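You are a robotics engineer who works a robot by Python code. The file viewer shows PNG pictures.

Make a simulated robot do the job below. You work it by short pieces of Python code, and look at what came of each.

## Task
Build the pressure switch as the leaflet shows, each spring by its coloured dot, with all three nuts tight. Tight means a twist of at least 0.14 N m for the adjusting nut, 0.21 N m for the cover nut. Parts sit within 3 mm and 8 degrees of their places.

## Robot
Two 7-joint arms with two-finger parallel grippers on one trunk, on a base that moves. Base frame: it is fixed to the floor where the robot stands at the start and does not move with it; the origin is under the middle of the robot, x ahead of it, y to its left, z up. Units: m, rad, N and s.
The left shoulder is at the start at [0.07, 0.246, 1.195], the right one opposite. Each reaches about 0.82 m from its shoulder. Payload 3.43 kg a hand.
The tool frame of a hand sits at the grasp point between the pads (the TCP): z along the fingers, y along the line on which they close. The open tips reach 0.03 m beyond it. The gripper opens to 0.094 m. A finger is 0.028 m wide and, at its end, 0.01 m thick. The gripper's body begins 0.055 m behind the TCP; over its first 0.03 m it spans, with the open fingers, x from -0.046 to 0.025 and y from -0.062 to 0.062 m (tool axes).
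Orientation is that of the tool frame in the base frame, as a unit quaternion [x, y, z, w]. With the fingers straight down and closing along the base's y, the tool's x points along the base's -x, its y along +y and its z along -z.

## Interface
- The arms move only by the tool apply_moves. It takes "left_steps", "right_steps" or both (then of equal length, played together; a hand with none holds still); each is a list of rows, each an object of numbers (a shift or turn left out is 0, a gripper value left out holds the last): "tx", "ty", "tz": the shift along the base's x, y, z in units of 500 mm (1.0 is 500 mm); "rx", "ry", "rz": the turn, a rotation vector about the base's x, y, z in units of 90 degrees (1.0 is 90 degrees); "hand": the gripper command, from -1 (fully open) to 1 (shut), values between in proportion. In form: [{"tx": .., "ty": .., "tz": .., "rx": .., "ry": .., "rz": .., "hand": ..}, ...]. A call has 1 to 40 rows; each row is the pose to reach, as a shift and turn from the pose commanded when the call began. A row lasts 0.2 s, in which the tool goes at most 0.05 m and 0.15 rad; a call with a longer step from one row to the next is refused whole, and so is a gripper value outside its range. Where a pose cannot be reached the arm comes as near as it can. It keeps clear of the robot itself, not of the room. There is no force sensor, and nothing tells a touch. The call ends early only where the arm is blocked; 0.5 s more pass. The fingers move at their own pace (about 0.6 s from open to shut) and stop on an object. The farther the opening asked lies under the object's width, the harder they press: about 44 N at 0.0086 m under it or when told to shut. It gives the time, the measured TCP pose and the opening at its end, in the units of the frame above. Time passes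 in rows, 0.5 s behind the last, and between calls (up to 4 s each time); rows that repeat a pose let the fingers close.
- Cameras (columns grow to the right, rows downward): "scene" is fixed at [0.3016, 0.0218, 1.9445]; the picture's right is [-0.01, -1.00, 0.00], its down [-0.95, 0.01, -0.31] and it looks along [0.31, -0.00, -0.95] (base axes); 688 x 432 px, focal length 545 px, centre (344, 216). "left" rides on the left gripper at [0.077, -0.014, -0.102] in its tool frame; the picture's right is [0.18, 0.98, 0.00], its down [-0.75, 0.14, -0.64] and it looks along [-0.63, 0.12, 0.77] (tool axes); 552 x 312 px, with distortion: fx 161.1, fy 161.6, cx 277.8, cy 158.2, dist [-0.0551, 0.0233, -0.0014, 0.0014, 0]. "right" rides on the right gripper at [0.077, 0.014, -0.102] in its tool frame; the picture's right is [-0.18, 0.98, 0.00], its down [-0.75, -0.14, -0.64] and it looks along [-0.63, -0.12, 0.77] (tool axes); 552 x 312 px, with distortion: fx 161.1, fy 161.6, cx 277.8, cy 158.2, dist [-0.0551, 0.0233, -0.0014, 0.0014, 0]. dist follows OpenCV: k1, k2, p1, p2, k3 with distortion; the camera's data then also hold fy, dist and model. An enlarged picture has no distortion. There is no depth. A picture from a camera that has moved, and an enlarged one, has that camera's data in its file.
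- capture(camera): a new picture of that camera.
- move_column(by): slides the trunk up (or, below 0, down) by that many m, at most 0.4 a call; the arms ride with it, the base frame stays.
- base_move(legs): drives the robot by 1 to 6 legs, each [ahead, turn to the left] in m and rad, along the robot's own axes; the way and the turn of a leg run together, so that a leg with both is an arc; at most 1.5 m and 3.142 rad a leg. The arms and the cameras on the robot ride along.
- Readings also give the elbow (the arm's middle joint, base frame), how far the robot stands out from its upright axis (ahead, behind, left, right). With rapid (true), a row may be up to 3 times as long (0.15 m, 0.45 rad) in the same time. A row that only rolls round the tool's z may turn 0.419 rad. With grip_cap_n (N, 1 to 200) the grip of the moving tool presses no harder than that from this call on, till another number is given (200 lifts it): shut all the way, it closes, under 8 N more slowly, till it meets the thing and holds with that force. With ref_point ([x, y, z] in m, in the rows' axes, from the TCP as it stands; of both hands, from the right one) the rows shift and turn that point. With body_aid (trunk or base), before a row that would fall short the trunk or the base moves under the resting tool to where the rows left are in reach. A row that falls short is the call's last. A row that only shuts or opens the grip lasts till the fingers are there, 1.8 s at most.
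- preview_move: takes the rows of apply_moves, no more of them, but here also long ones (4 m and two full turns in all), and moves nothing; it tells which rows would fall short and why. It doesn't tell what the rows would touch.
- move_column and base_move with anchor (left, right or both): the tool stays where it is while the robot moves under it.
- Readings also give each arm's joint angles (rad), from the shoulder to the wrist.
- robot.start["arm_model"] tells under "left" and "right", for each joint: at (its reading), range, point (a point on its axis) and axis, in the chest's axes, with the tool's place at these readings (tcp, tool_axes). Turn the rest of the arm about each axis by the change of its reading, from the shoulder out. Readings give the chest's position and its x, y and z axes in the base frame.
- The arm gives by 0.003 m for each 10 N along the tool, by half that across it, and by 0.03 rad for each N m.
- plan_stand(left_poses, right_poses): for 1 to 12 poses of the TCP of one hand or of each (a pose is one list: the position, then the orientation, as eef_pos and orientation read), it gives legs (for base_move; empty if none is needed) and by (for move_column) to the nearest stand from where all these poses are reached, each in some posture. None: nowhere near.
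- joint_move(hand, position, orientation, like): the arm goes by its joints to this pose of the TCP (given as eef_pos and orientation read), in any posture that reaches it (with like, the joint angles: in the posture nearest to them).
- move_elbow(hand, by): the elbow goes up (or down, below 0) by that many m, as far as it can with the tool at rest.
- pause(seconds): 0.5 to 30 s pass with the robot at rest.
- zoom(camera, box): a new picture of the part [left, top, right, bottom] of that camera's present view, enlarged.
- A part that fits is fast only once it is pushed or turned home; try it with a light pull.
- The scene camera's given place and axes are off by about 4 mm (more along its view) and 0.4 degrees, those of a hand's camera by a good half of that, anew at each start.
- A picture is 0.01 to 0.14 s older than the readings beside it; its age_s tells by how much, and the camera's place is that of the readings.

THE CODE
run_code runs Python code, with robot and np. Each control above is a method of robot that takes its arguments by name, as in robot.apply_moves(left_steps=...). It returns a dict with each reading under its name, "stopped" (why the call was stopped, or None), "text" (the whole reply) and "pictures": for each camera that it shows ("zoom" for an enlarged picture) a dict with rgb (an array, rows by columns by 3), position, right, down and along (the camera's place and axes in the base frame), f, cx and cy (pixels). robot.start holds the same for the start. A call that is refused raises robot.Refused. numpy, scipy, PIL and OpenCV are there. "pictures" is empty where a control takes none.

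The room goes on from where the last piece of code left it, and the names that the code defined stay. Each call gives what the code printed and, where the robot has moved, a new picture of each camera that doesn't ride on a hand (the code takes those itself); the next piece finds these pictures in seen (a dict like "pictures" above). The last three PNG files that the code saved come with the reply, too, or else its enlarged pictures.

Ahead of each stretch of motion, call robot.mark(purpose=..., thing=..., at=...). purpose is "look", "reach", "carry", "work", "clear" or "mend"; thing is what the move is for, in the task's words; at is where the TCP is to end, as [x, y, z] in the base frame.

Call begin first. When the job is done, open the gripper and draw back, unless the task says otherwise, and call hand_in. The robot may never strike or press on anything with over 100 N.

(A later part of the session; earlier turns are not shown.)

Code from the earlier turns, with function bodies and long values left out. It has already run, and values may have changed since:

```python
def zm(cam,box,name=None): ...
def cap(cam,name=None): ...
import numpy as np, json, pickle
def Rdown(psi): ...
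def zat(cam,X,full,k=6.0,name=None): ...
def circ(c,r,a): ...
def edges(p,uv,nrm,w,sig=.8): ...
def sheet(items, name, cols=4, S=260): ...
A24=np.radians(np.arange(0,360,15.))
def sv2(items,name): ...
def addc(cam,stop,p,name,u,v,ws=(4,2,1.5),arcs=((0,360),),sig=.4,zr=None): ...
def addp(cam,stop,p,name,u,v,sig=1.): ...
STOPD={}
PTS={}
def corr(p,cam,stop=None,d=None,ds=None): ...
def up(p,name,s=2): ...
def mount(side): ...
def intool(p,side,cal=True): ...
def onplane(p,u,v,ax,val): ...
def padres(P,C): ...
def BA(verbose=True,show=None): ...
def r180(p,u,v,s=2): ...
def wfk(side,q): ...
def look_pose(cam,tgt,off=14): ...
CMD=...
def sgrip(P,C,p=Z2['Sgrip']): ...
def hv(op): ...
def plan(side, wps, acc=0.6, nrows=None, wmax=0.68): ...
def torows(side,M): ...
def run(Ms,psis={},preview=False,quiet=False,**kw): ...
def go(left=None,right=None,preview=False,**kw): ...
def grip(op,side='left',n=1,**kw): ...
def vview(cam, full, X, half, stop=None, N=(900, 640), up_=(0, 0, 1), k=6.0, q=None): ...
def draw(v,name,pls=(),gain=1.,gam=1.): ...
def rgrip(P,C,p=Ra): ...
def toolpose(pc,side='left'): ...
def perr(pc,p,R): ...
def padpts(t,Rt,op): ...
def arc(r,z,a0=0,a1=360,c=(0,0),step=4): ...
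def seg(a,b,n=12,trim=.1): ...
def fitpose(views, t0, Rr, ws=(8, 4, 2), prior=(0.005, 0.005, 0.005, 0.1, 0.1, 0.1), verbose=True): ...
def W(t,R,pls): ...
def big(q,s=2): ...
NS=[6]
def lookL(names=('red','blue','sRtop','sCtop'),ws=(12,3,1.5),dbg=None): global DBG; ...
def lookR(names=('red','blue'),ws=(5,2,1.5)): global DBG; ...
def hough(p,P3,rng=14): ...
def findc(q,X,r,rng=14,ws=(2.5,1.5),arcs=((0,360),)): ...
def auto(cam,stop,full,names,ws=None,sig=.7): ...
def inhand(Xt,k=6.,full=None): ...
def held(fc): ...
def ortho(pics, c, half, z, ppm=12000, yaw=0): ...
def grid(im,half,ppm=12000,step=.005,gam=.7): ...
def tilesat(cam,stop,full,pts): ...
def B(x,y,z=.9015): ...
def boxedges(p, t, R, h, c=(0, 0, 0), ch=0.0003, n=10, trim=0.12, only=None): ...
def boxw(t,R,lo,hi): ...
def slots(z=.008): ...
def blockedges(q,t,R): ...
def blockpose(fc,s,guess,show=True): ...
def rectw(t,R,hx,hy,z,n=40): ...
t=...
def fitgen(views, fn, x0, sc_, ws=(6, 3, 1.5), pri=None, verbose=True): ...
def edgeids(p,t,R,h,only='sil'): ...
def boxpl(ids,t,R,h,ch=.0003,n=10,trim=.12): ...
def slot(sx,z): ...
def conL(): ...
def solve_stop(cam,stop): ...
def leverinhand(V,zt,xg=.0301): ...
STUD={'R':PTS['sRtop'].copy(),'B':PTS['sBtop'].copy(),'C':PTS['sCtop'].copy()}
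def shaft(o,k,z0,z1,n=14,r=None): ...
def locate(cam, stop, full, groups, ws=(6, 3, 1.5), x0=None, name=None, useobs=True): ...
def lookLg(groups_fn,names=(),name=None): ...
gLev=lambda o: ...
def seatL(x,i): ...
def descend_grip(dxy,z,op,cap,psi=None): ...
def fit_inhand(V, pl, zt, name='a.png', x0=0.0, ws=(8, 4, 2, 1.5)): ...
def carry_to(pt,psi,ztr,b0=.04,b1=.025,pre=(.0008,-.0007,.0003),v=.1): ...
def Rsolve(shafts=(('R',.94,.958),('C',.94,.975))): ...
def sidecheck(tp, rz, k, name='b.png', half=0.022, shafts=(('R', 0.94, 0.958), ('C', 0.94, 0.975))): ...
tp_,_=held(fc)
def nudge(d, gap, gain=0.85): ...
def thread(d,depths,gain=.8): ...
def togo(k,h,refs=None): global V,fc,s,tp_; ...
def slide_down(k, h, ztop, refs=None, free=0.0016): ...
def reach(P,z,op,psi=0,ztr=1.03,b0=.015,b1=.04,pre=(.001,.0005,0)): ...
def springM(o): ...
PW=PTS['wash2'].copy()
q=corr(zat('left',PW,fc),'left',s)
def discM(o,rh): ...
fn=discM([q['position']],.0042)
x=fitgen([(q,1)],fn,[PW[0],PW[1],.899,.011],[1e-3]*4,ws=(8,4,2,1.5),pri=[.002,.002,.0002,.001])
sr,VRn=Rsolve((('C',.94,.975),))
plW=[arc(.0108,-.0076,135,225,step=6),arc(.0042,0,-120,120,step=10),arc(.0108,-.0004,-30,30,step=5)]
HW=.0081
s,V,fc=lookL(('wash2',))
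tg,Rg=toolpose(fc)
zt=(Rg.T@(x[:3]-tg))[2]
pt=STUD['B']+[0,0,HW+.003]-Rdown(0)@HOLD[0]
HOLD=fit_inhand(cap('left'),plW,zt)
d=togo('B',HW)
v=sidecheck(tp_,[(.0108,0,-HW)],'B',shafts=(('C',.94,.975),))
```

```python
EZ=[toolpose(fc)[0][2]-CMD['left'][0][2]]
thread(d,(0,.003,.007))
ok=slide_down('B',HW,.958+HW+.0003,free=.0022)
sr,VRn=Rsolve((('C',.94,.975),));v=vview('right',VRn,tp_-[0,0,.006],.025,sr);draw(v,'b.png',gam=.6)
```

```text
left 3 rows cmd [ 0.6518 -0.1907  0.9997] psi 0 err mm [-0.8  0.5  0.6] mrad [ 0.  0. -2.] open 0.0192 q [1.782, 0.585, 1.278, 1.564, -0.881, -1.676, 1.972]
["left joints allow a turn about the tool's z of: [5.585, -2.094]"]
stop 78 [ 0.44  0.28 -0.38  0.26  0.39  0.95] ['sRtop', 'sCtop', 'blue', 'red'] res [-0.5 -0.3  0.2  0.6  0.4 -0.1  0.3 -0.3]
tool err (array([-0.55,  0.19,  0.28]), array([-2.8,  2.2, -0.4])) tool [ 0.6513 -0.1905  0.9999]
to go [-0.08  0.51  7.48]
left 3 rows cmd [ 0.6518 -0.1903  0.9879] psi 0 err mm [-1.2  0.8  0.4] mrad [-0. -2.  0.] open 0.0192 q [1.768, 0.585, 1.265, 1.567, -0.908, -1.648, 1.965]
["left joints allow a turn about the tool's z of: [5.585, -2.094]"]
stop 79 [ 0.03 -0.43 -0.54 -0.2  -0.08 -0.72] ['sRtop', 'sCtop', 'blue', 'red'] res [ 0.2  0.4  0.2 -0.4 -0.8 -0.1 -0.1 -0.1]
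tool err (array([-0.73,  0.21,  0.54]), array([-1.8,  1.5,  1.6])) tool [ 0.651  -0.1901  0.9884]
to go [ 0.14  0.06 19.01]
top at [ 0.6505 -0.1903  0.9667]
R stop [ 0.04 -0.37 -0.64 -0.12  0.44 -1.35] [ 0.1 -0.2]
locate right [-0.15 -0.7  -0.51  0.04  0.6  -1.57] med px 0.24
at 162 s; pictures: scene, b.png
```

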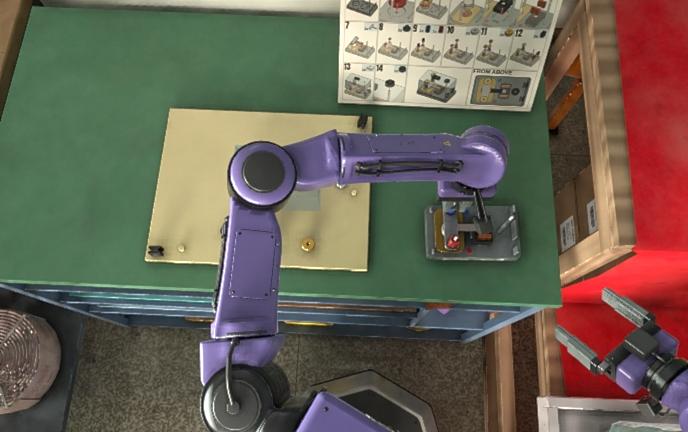

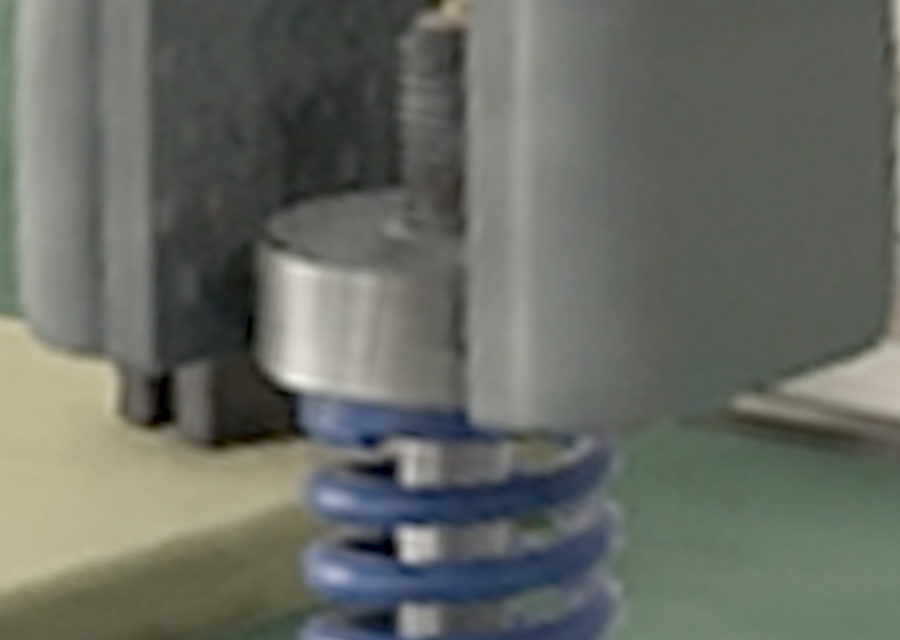

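```python
robot.mark(purpose='clear',thing='grey washer',at=[0.652,-0.190,1.04])
grip(.032)
P=PTS['wash1'];print(P)
robot.mark(purpose='reach',thing='second grey washer',at=[P[0],P[1],0.9213])
reach(P,.936,.033,psi=-90,ztr=1.045,b0=.015,b1=.04)
s,V,fc=lookL(('wash1','covhole'),dbg='c.png')
q=corr(zat('left',P,fc),'left',s)
x=fitgen([(q,1)],discM([q['position']],.0042),[P[0],P[1],P[2],.0108],[1e-3]*4,pri=[5e-3,5e-3,1e-5,1e-3])
draw(big(q),'a.png',discM([q['position']],.0042)(x,0),gam=.7);up(V,'b.png')
t,R=toolpose(fc);print('washer - tool',np.round((x[:2]-t[:2])*1e3,2),'tool z',t[2])
```

```text
left 1 rows cmd [ 0.6518 -0.1903  0.9879] psi 0 err mm [-0.9  0.8  0.1] mrad [-0. -2.  0.] open 0.0318 q [1.768, 0.585, 1.265, 1.566, -0.908, -1.646, 1.963]
["left joints allow a turn about the tool's z of: [5.585, -2.094]"]
[0.7222 0.0233 0.8986]
left 18 rows cmd [0.7212 0.0228 0.936 ] psi -90 err mm [ 0.1  1.5 -0.8] mrad [1.4 1.4 0. ] open 0.0328 q [1.471, 1.204, 1.501, 1.766, -1.119, -1.702, 0.044]
["left joints allow a turn about the tool's z of: [3.142, -2.967]"]
elbow [0.5471, 0.3003, 1.1816]
Traceback (most recent call last):
  File "code117", line 6, in <module>
    s,V,fc=lookL(('wash1','covhole'),dbg='c.png')
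           ~~~~~^^^^^^^^^^^^^^^^^^^^^^^^^^^^^^^^^
  File "code43", line 6, in lookL
    NS[0]+=1;s=NS[0];V=cap('left');DBG=[];auto('left',s,V,names,ws=ws);solve_stop('left',s)
                                          ~~~~^^^^^^^^^^^^^^^^^^^^^^^^
  File "code47", line 22, in auto
    c,r_,e=findc(q,PTS[n],RAD[n],rng=int(np.clip(.002*q['f']*dist/dz**2,6,40)));uv=proj(q,c)[0]
                          ~~~^^^
KeyError: 'covhole'
at 167 s; pictures: scene, 866_zoom.png, 867_zoom.png
```

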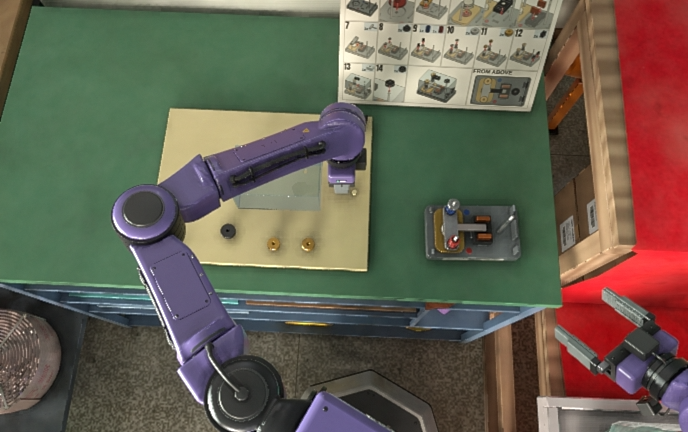

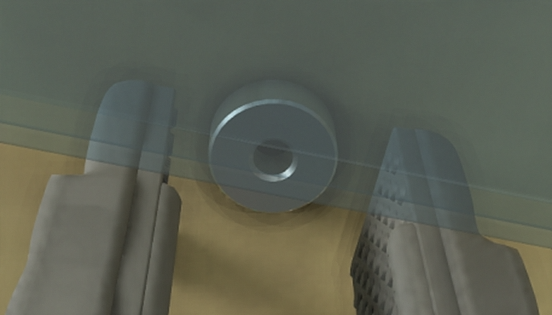

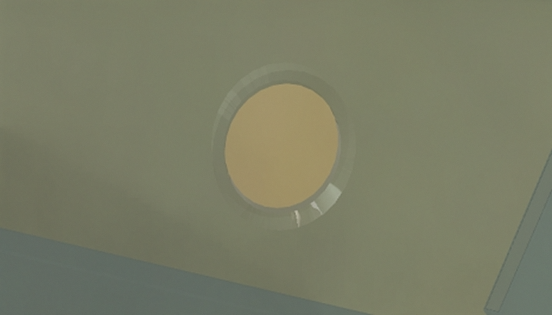

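```python
s,V,fc=lookL(('wash1',))
q=corr(zat('left',P,fc),'left',s)
x=fitgen([(q,1)],discM([q['position']],.0042),[P[0],P[1],P[2],.0108],[1e-3]*4,pri=[5e-3,5e-3,1e-5,1e-3])
draw(big(q),'a.png',discM([q['position']],.0042)(x,0),gam=.7);up(V,'b.png')
t,R=toolpose(fc);print('washer - tool',np.round((x[:2]-t[:2])*1e3,2),'tool z',t[2])
sW=s;ZW=dict(full=V,hole=zat('left',PTS['covhole'],fc),hole3=zat('left',PTS['covhole'],fc,k=3))
for nm,X in dict(c1=(0.6617,0.066,.975),c2=(0.765,0.063,.975),c3=(0.6617,0.066,.891),c4=(0.765,0.063,.891),grom=(.857,-.021,.905)).items(): ZW[nm]=zat('left',X,fc)
sv2([ZW[k] for k in('c1','c2','c3','c4','grom','hole3')],'c.png')
```

```text
stop 81 [ 0.36  0.26 -0.11  0.04 -0.05 -0.01] ['wash1'] res [ 0.2 -0.1]
tool err (array([ 0.48,  0.63, -0.3 ]), array([ 0.9,  2.6, -0.5])) tool [0.7217 0.0234 0.9357]
fit [0.72209, 0.02355, 0.89861, 0.01099] med res 0.24
washer - tool [0.44 0.11] tool z 0.9356953655453586
at 167 s; pictures: a.png, b.png, c.png
```

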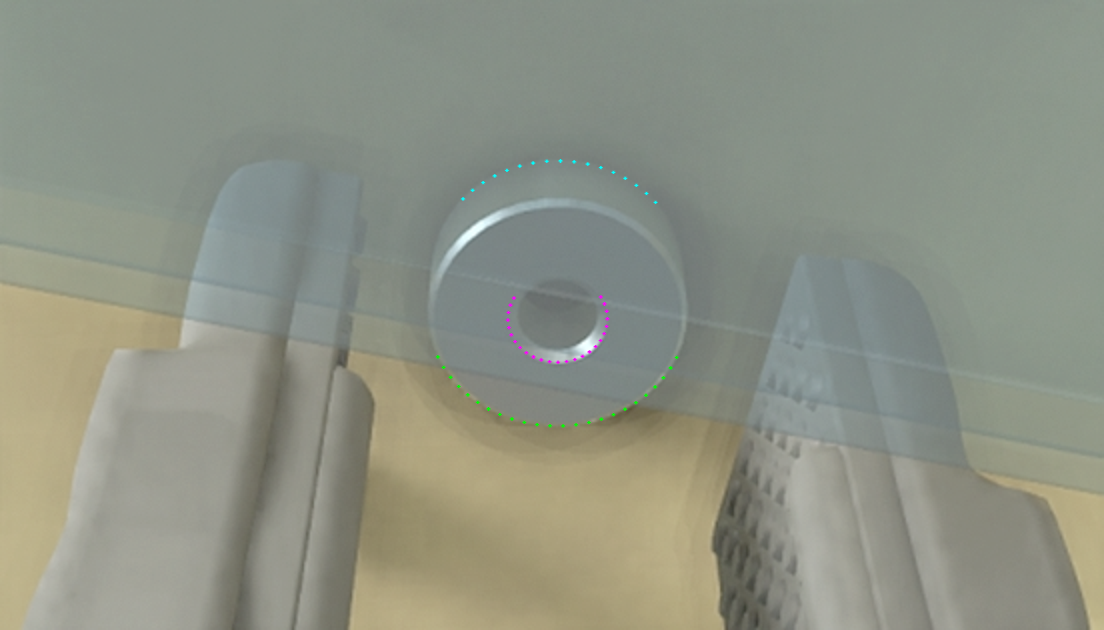

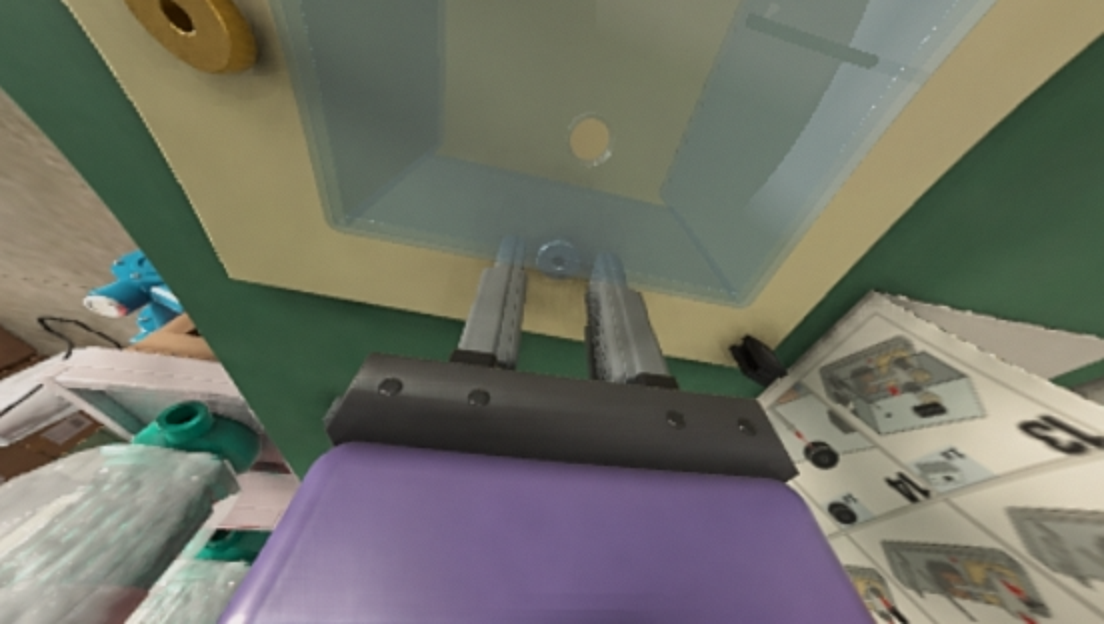

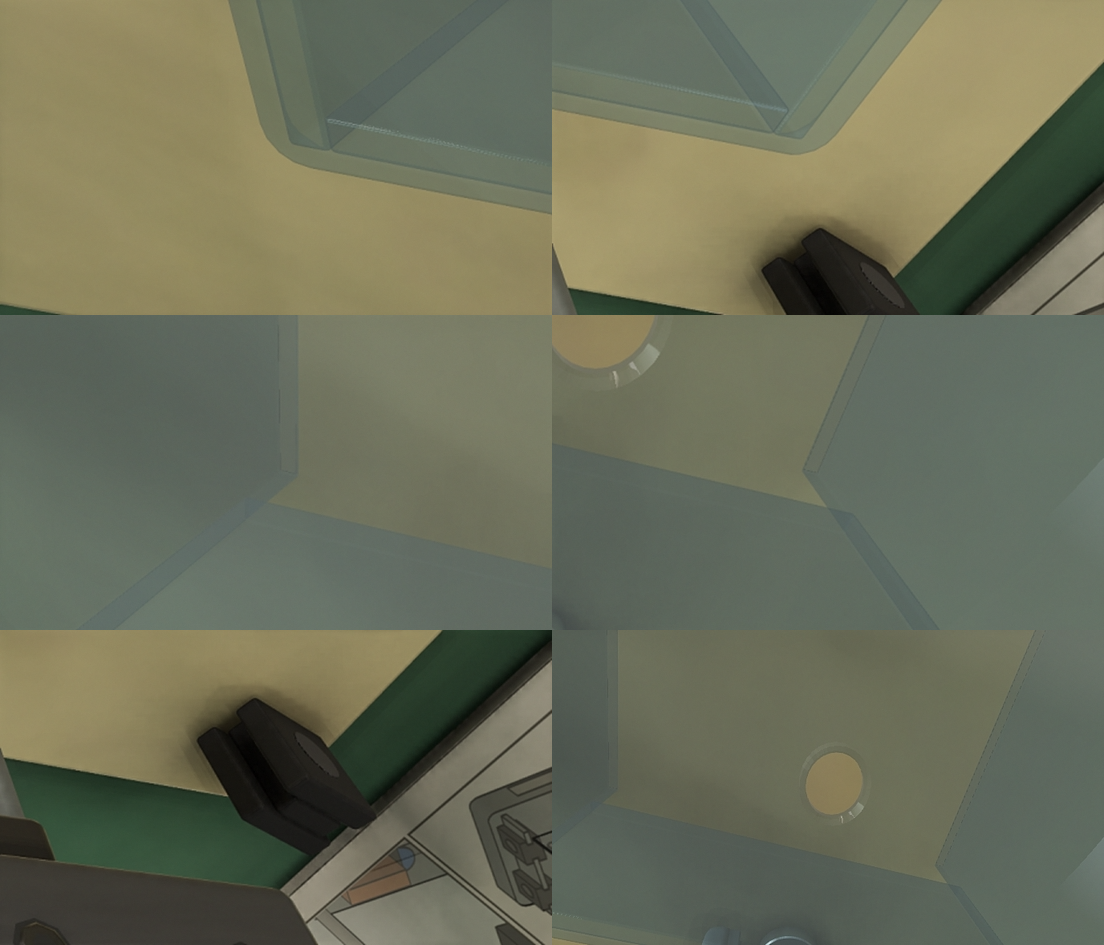

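```python
descend_grip((0.0003,0.0001),.9216,.031,25)
s,V,fc=lookL(())  if False else (None,cap('left'),None)
print([np.round(p[[0,-1]],4) for p in plW])
th,Rh=fit_inhand(V,plW,.0224)
sW2=NS[0]=NS[0]+1;ZW2=dict(full=V);fcc=corr(V,'left',ds=STOPD[('left',sW)])
for nm,X in dict(hole=PTS['covhole'],c1=(0.6617,0.066,.975),c2=(0.765,0.063,.975),c3=(0.6617,0.066,.891),c4=(0.765,0.063,.891),grom=(.857,-.021,.905)).items(): ZW2[nm]=zat('left',X,fcc)
print(toolpose(fcc)[0])
```

```text
left 2 rows cmd [0.7215 0.0229 0.9216] psi -90 err mm [-0.6  1.5  0.9] mrad [-1.4 -1.4  0. ] open 0.0306 q [1.452, 1.199, 1.485, 1.756, -1.15, -1.656, 0.023]
["left joints allow a turn about the tool's z of: [2.967, -2.967]"]
left 1 rows cmd [0.7215 0.0229 0.9216] psi -90 err mm [-0.2  1.   0.6] mrad [-1.4 -1.4  0. ] open 0.0206 q [1.454, 1.199, 1.484, 1.756, -1.148, -1.658, 0.023]
["left joints allow a turn about the tool's z of: [2.967, -2.967]"]
[array([[-0.0076,  0.0076, -0.0076],
       [-0.0076, -0.0076, -0.0076]]), array([[-0.0021, -0.0036,  0.    ],
       [-0.0021,  0.0036,  0.    ]]), array([[ 0.0094, -0.0054, -0.0004],
       [ 0.0094,  0.0054, -0.0004]])]
in hand [-0.27 -0.24 22.4 ]
[0.7222 0.024  0.9224]
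at 169 s; pictures: scene, a.png
```

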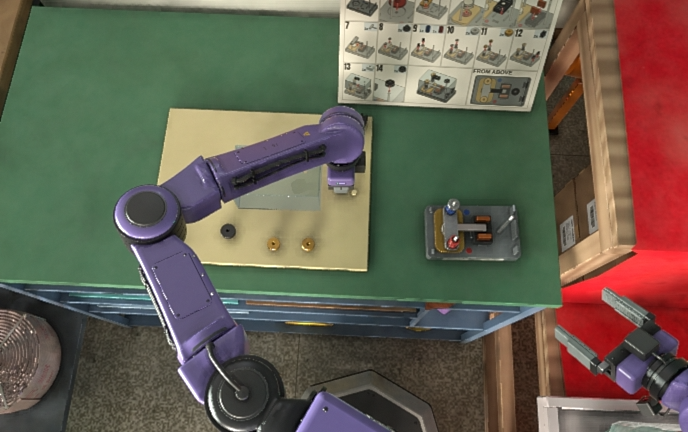

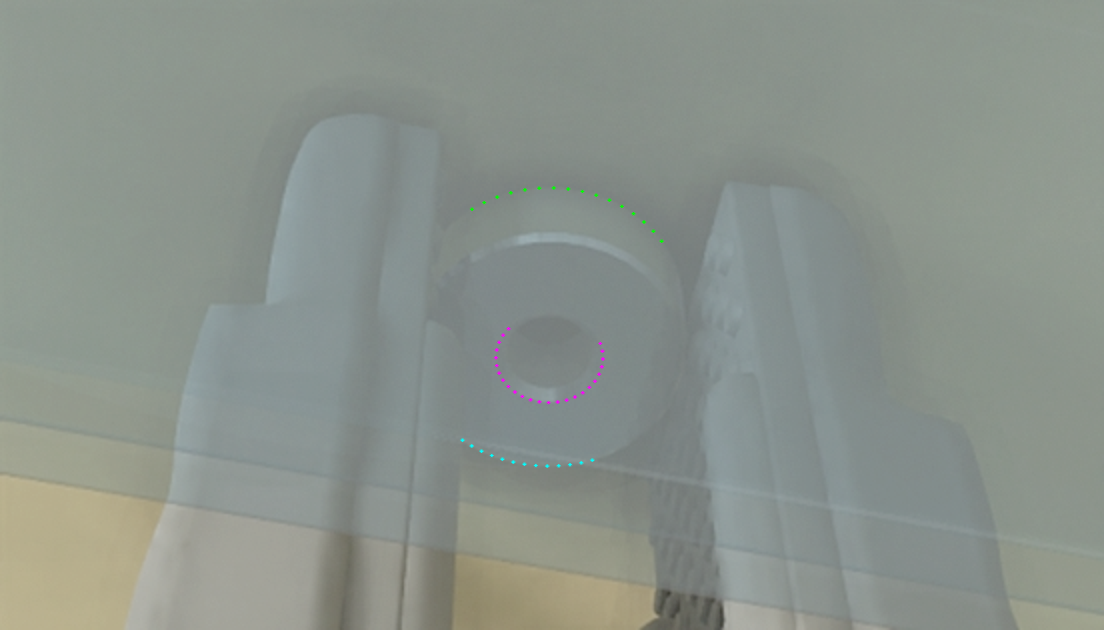

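```python
HOLD=(np.array([-.0005,-.00024,.023]),Rh)
tgt=STUD['R']+[-.0005,.0002,HW+.023+.003]
robot.mark(purpose='carry',thing='second grey washer',at=[float(tgt[0]),float(tgt[1]),0.989])
carry_to(tgt,0,1.05,b0=.03,b1=.025)
V=cap('left');th,Rh=fit_inhand(V,plW,.023);HOLD=(th,Rh)
d=togo('R',HW)
v=sidecheck(tp_,[(.0109,0,-HW)],'R',shafts=(('C',.94,.975),))
```

```text
left 17 rows cmd [ 0.5813 -0.1887  1.0113] psi 0 err mm [-0.7 -0.8 -0. ] mrad [-4.  0.  2.] open 0.0206 q [1.848, 0.607, 1.279, 1.801, -0.874, -1.667, 2.18]
["left joints allow a turn about the tool's z of: [5.76, -1.92]"]
in hand [-0.64 -0.18 23.  ]
stop 83 [-0.52 -0.48 -0.98 -0.18  0.29 -0.02] ['sCtop', 'blue', 'red'] res [ 0.3 -0.1 -0.  -0.3 -0.5 -0.1]
tool err (array([-0.56,  0.06,  0.51]), array([-3. , -0.6,  3.2])) tool [ 0.5807 -0.1886  1.0118]
to go [ 1.21 -0.71 -3.21]
R stop [ 0.04 -0.36 -0.62 -0.1   0.43 -1.34] [ 0.1 -0.2]
locate right [-0.16 -0.68 -0.49  0.04  0.57 -1.56] med px 0.29
at 173 s; pictures: scene, a.png, b.png
```

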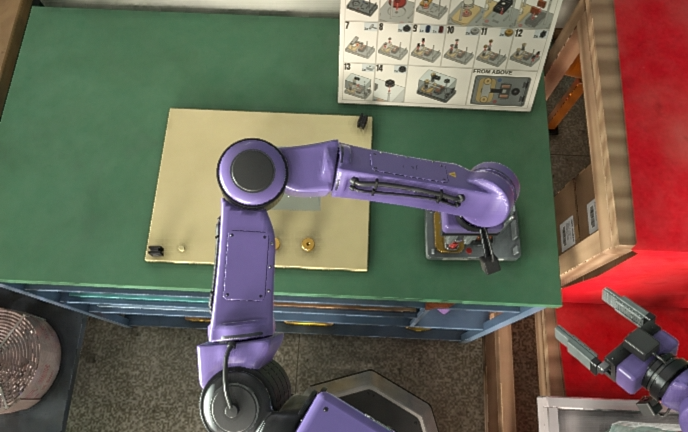

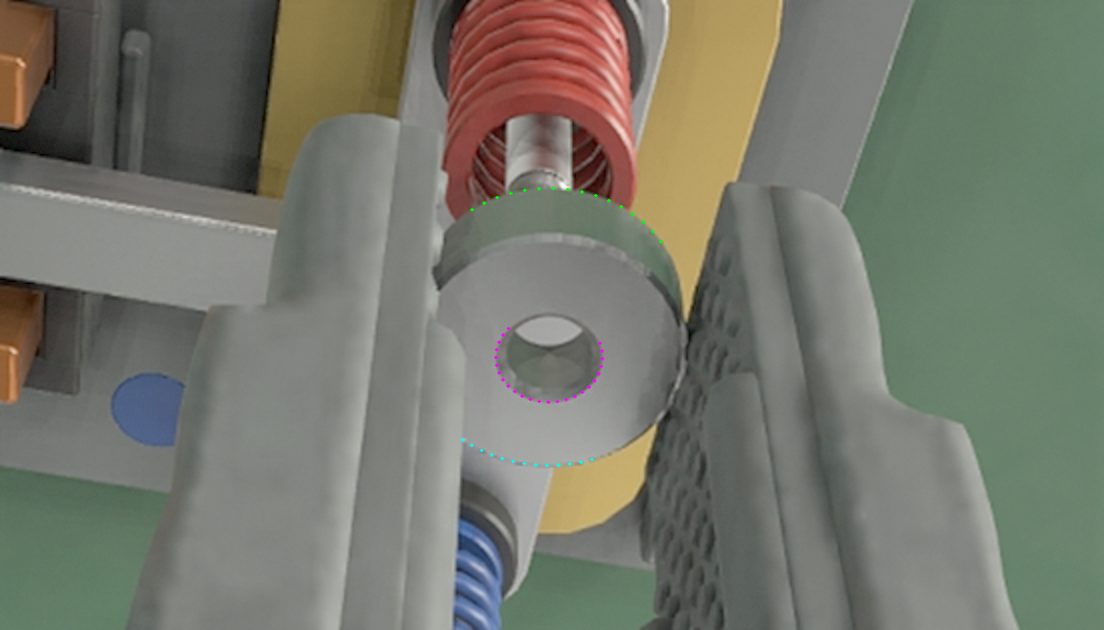

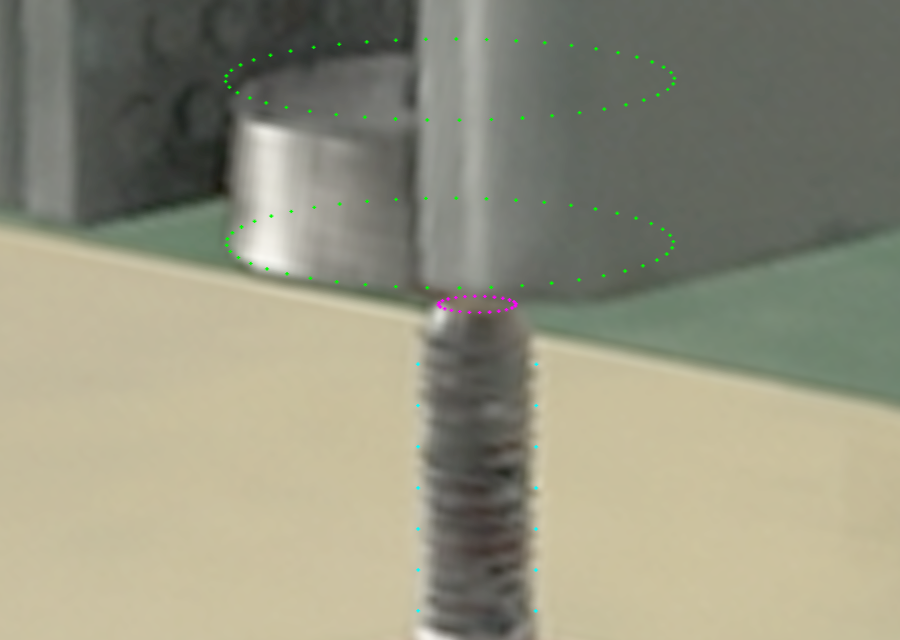

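```python
EZ=[toolpose(fc)[0][2]-CMD['left'][0][2]]
thread(d,(-.0012,0,.003,.007))
ok=slide_down('R',HW,.958+HW+.0001,free=.0022)
sr,VRn=Rsolve((('C',.94,.975),));v=vview('right',VRn,np.array([.61,-.19,.962]),.05,sr);draw(v,'b.png',gam=.6)
```

```text
left 4 rows cmd [ 0.5823 -0.1892  1.0011] psi 0 err mm [0.2 0.9 0.7] mrad [-2.  0.  2.] open 0.0206 q [1.833, 0.6, 1.271, 1.792, -0.892, -1.648, 2.169]
["left joints allow a turn about the tool's z of: [5.76, -1.92]"]
stop 84 [ 0.01  1.   -0.39  0.43 -0.21  0.04] ['sCtop', 'blue', 'red'] res [ 0.1 -0.4  0.3  0.5 -0.1  0. ]
tool err (array([-0.42, -0.85,  1.59]), array([-2.6,  3.1,  2.7])) tool [ 0.5818 -0.1901  1.0027]
to go [0.19 0.75 5.93]
left 3 rows cmd [ 0.5824 -0.1886  0.9876] psi 0 err mm [-1.5  0.6  1.5] mrad [-6.  0.  2.] open 0.0206 q [1.815, 0.604, 1.257, 1.798, -0.929, -1.616, 2.161]
["left joints allow a turn about the tool's z of: [5.76, -1.92]"]
stop 85 [-0.21  0.8  -0.09  0.15  0.15  0.04] ['sCtop', 'blue', 'red'] res [ 0.   0.1  0.1 -0.1  0.3 -0.1]
tool err (array([-0.6 , -0.37,  2.08]), array([-5.9,  1.8,  1.3])) tool [ 0.5818 -0.189   0.9897]
to go [ 0.19 -0.24 18.94]
top at [ 0.5824 -0.1893  0.9667]
R stop [ 0.04 -0.36 -0.64 -0.12  0.44 -1.34] [ 0.1 -0.2]
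locate right [-0.17 -0.7  -0.5   0.02  0.58 -1.57] med px 0.30
at 175 s; pictures: scene, b.png
```

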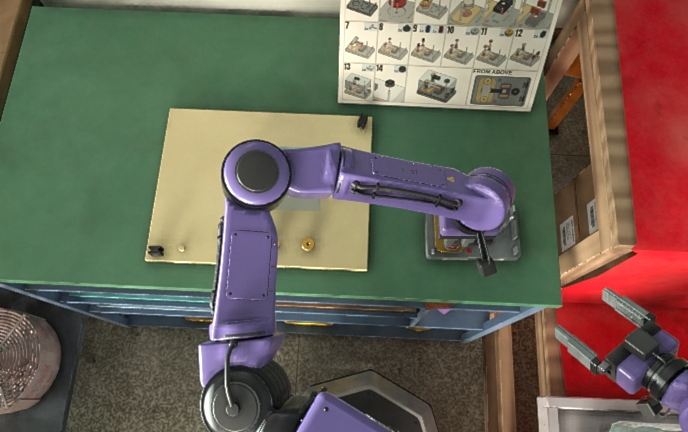

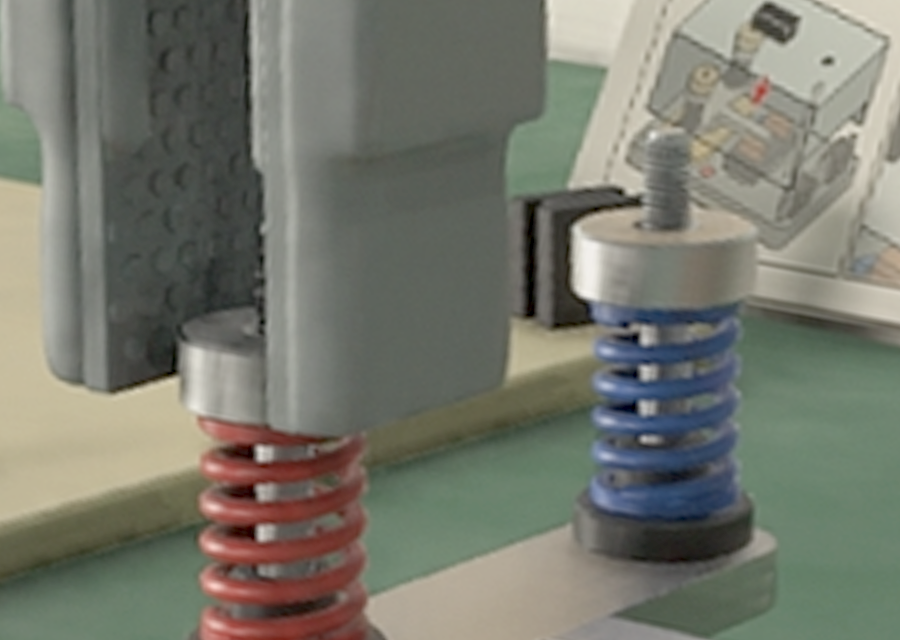

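```python
robot.mark(purpose='clear',thing='second grey washer',at=[0.582,-0.189,1.03])
grip(.033)
P=PTS['nutA'];print(P)
robot.mark(purpose='reach',thing='brass adjusting nut',at=[float(P[0]),float(P[1]),0.9225])
reach(P,.943,.040,psi=36,ztr=1.035,b0=.012,b1=.05)
s,V,fc=lookL(('nutA','nutB','cnut'),dbg='c.png')
q=corr(zat('left',P,fc),'left',s)
x=fitgen([(q,1)],discM([q['position']],.0034),[P[0],P[1],P[2],.0135],[1e-3]*4,pri=[5e-3,5e-3,1e-5,1e-3])
draw(big(q),'a.png',discM([q['position']],.0034)(x,0),gam=.8);up(V,'b.png')
t,R=toolpose(fc);print('nut - tool',np.round((x[:2]-t[:2])*1e3,2),'tool z',t[2])
```

```text
left 1 rows cmd [ 0.5824 -0.1886  0.9876] psi 0 err mm [-1.1  0.8  1. ] mrad [ 4. -0.  2.] open 0.0328 q [1.817, 0.595, 1.251, 1.791, -0.922, -1.623, 2.161]
["left joints allow a turn about the tool's z of: [5.76, -1.92]"]
[0.5887 0.0898 0.9055]
left 12 rows cmd [0.5877 0.0893 0.943 ] psi 36 err mm [ 0.6  2.5 -0.1] mrad [ 0.6 -1.9  1.9] open 0.0403 q [2.023, 1.665, 0.916, 2.346, -1.204, -1.751, 2.403]
["left joints allow a turn about the tool's z of: [5.411, -0.524]"]
elbow [0.4502, 0.3954, 1.1777]
rejected nutB 3.5 0.53
rejected cnut 3.65 0.49
stop 86 [ 0.21  0.73  0.33  0.08 -0.03 -0.  ] ['nutA'] res [0.1 0.3]
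tool err (array([1.44, 2.16, 0.56]), array([-0.9,  0.2,  2.3])) tool [0.5891 0.0914 0.9436]
fit [0.58812, 0.0891, 0.90549, 0.01314] med res 0.65
nut - tool [-1.   -2.35] tool z 0.9435645219213911
at 178 s; pictures: scene, c.png, a.png, b.png
```

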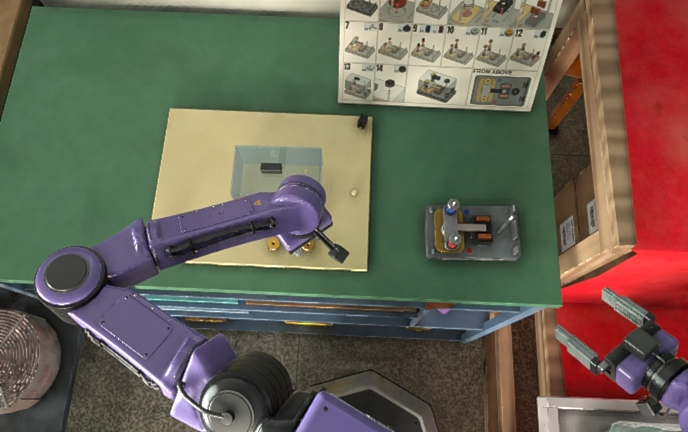

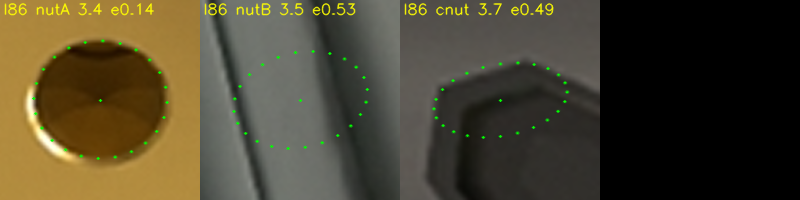

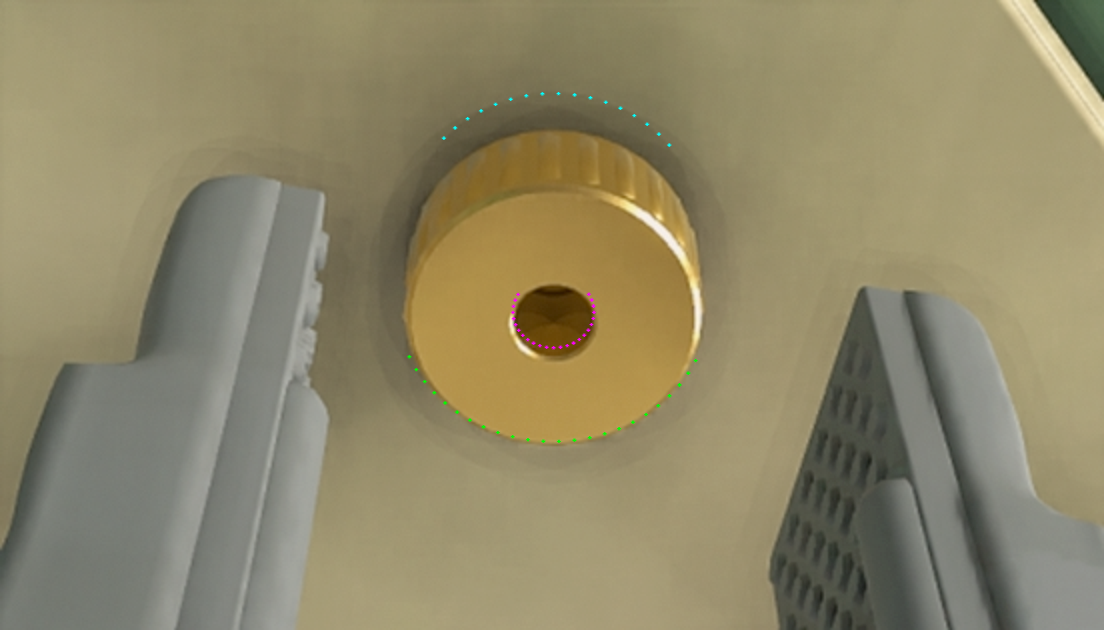

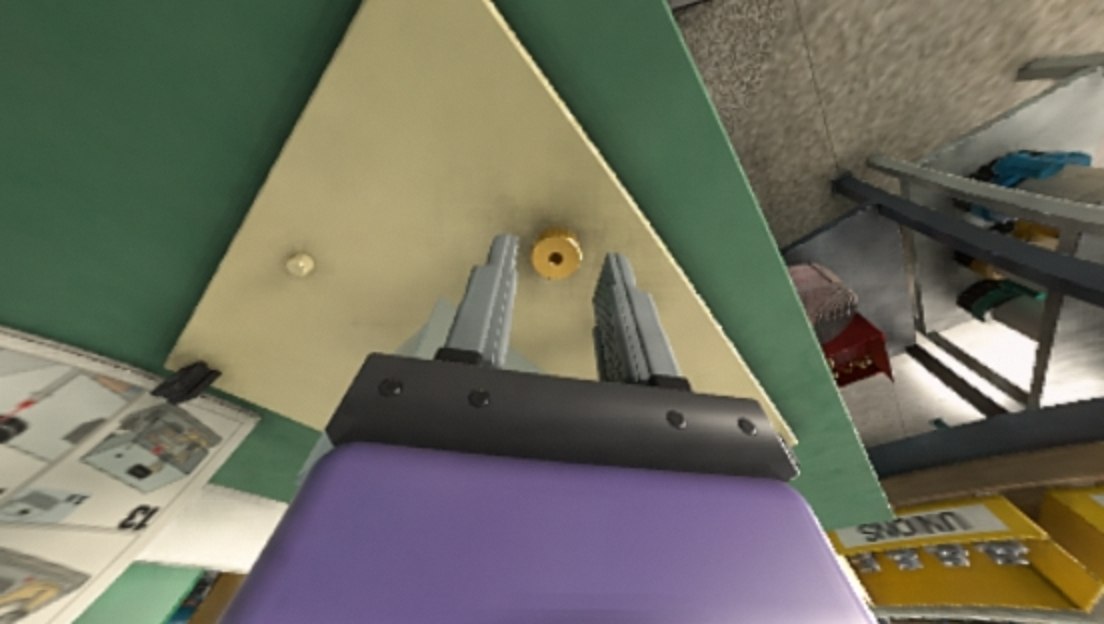

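```python
def nutM(o):
    def fn(x,i):
        c=x[:2];oo=o[i];a0=np.degrees(np.arctan2(oo[1]-c[1],oo[0]-c[0]))
        return [arc(x[3],x[2]-.0006,a0+110,a0+250,c=c,step=6),arc(.0034,x[2]-.0003,a0-180,a0+180,c=c,step=10),arc(x[3]-.0002,x[4],a0-50,a0+50,c=c,step=6)]
    return fn
x=fitgen([(q,1)],nutM([q['position']]),[P[0],P[1],P[2],.0131,.897],[1e-3]*5,pri=[5e-3,5e-3,1e-5,1e-3,5e-3])
draw(big(q),'a.png',nutM([q['position']])(x,0),gam=.8)
print('nut - tool',np.round((x[:2]-t[:2])*1e3,2))
z1=zm('scene',[470,22,550,72]);z2=zm('scene',[410,62,540,112]);z3=zm('scene',[215,215,325,265])
z4=zat('right',PTS['nutB'],cap('right'))
sv2([z1,z2,z3,z4],'b.png')
up(dict(rgb=ZW['full']['rgb'][:60,40:160]),'c.png',6)
```

```text
fit [0.58878, 0.08988, 0.90549, 0.01233, 0.89436] med res 0.20
nut - tool [-0.35 -1.56]
at 178 s; pictures: a.png, b.png, c.png
```

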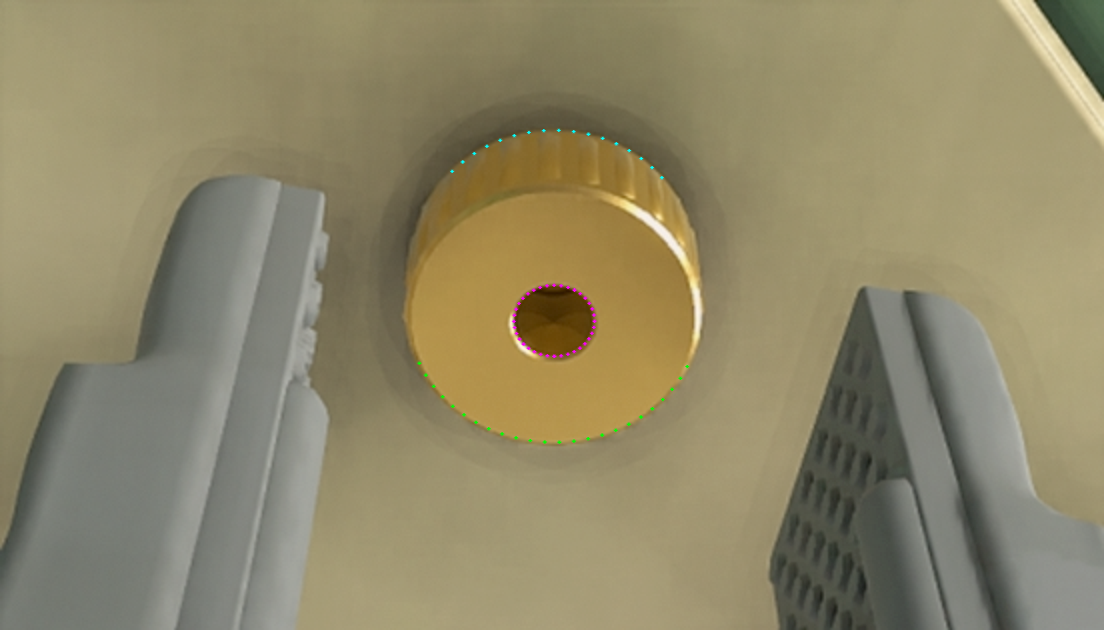

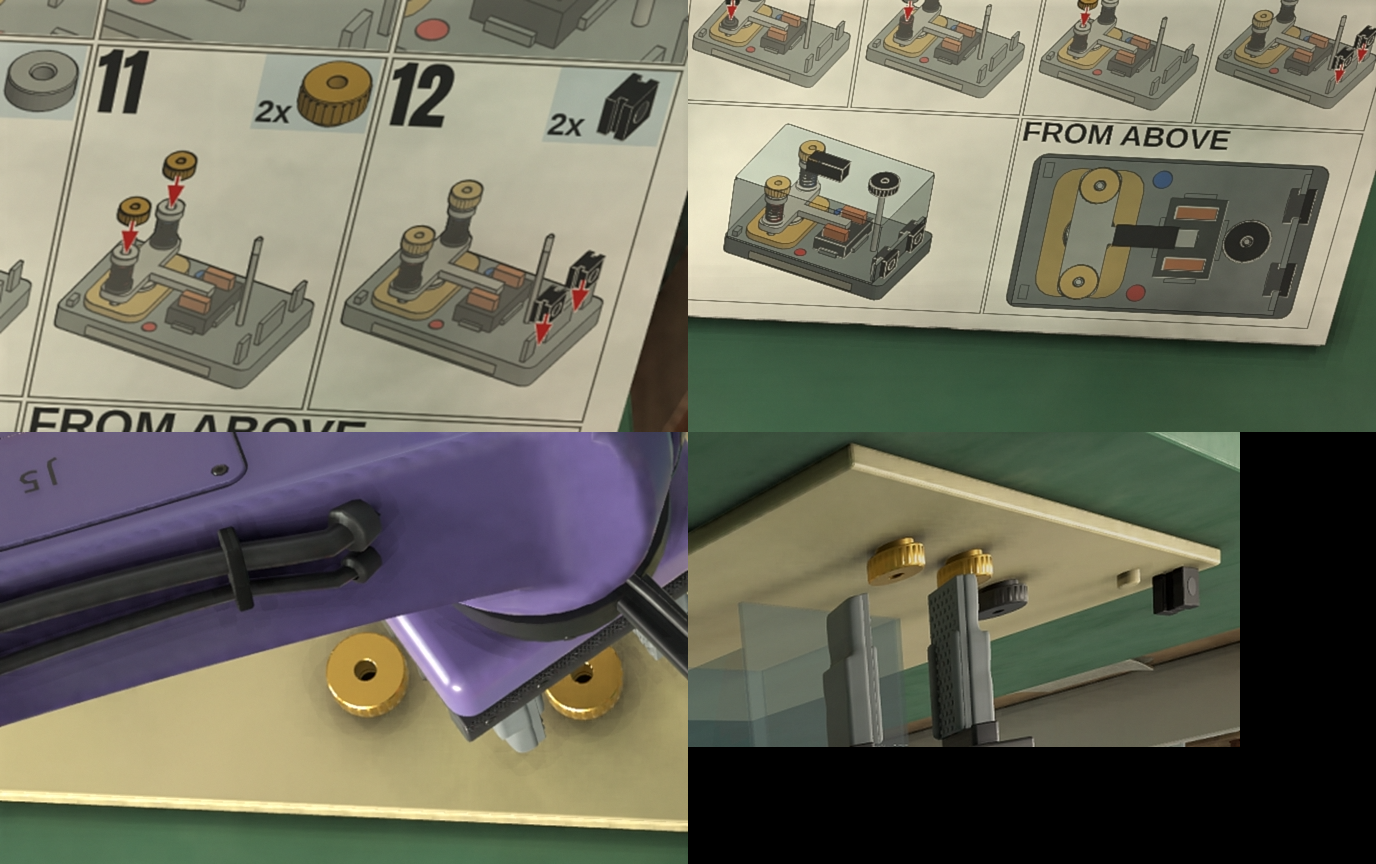

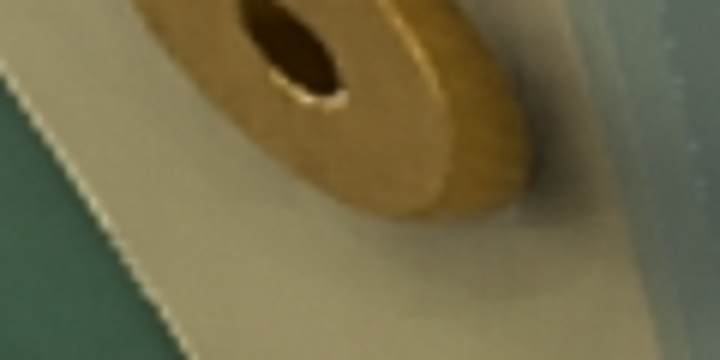

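```python
RN,HN=.01235,.0145
descend_grip((-.0002,-.0012),.9224,.034,25)
plN=[arc(RN,-.0006,125,235,step=6)*[-1,1,1],arc(.0034,-.0003,0,360,step=10),arc(RN-.0002,-.0111,140,220,step=6)]
s,V,fc=lookL(('nutA',));zt=toolpose(fc)[0][2]-P[2];print(zt)
th,Rh=fit_inhand(V,plN,zt);HOLD=(th,Rh)
```

```text
left 3 rows cmd [0.5875 0.0881 0.9224] psi 36 err mm [0.7 0.6 0.1] mrad [ 0.6 -1.9  1.9] open 0.0337 q [1.993, 1.635, 0.869, 2.328, -1.285, -1.662, 2.382]
["left joints allow a turn about the tool's z of: [5.236, -0.524]"]
left 1 rows cmd [0.5875 0.0881 0.9224] psi 36 err mm [1.  0.6 0.6] mrad [ 0.6 -1.9  1.9] open 0.0234 q [1.995, 1.635, 0.871, 2.327, -1.281, -1.663, 2.382]
["left joints allow a turn about the tool's z of: [5.236, -0.524]"]
rejected nutA 3.68 0.09
stop 87 [0. 0. 0. 0. 0. 0.] [] res []
tool err (array([ 1.22, -0.05,  0.89]), array([-0.8,  1.2,  2.5])) tool [0.5887 0.088  0.9233]
0.017804365276221867
in hand [-1.29  0.08 17.8 ]
at 181 s; pictures: scene, a.png
```

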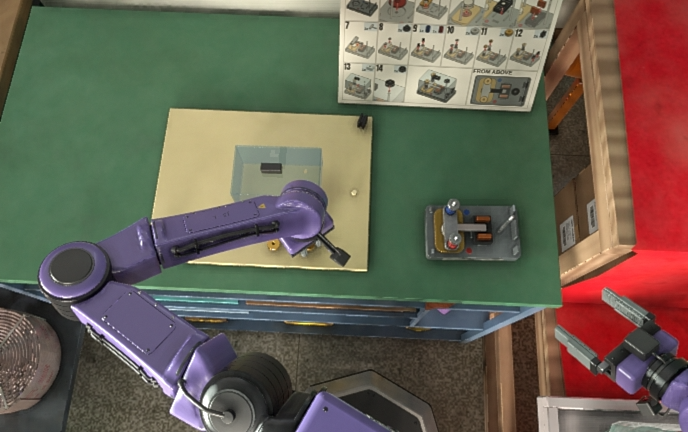

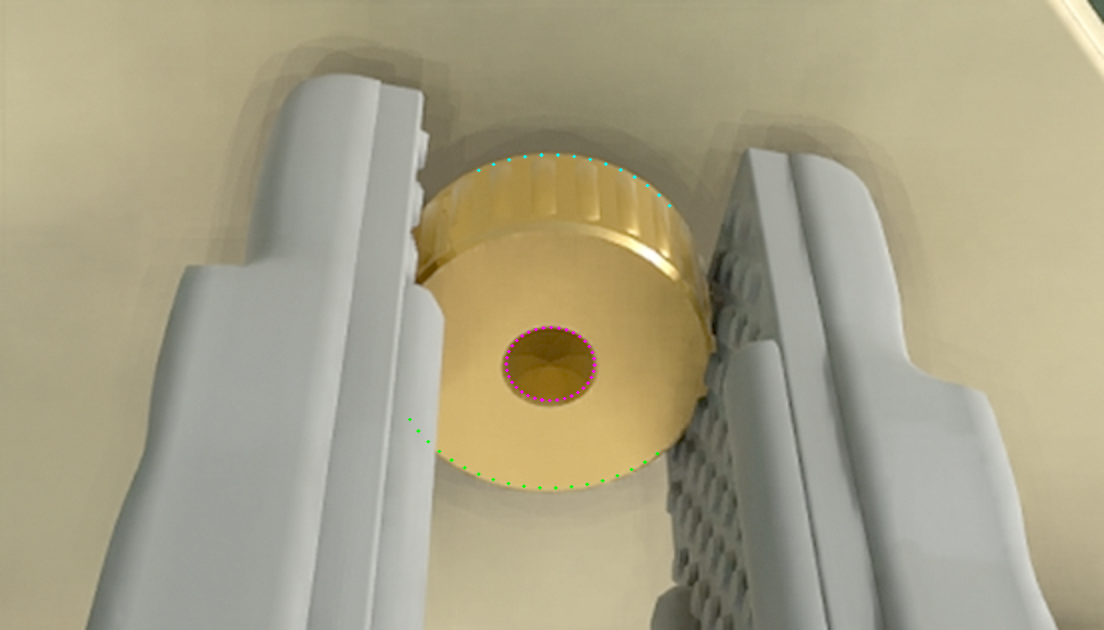

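```python
off=Rdown(36)@HOLD[0]
tgt=STUD['B']+[0,0,HN+.003]-off;print(tgt)
robot.mark(purpose='carry',thing='brass adjusting nut',at=[float(tgt[0]),float(tgt[1]),1.0])
carry_to(tgt,36,1.045,b0=.05,b1=.025,pre=(0,-.0005,.0003))
V=cap('left');th,Rh=fit_inhand(V,plN,HOLD[0][2]);HOLD=(th,Rh)
s,V,fc=lookL(('sRtop','sCtop','blue','red'),dbg='c.png');tp_,_=held(fc);d=STUD['B']+[0,0,HN]-tp_;print('to go',np.round(d*1e3,2))
v=sidecheck(tp_,[(RN,0,-.0111),(.008,-.0111,-HN)],'B',half=.028,shafts=(('C',.94,.975),))
```

```text
[ 0.6497 -0.1911  1.0129]
left 12 rows cmd [ 0.6497 -0.1906  1.0126] psi 36 err mm [ 0.9  0.9 -3.3] mrad [ 0.6 -1.9  1.9] open 0.0234 q [1.864, 0.574, 1.208, 1.569, -0.826, -1.646, 2.58]
["left joints allow a turn about the tool's z of: [6.109, -1.396]"]
in hand [-1.34  0.05 17.8 ]
sCtop out of view
stop 88 [ 0.4   0.06  0.73 -0.27 -0.54 -0.08] ['sRtop', 'blue', 'red'] res [ 0.8  0.  -0.9 -0.2 -0.4  0.4]
tool err (array([ 1.73,  1.32, -2.03]), array([-1.4,  2. ,  3.5])) tool [ 0.6514 -0.1893  1.0105]
to go [-1.74 -1.81 -0.67]
R stop [ 0.02 -0.33 -0.63 -0.09  0.45 -1.31] [ 0.1 -0.2]
locate right [-0.19 -0.67 -0.5   0.07  0.61 -1.54] med px 0.21
at 184 s; pictures: scene, a.png, c.png, b.png
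```

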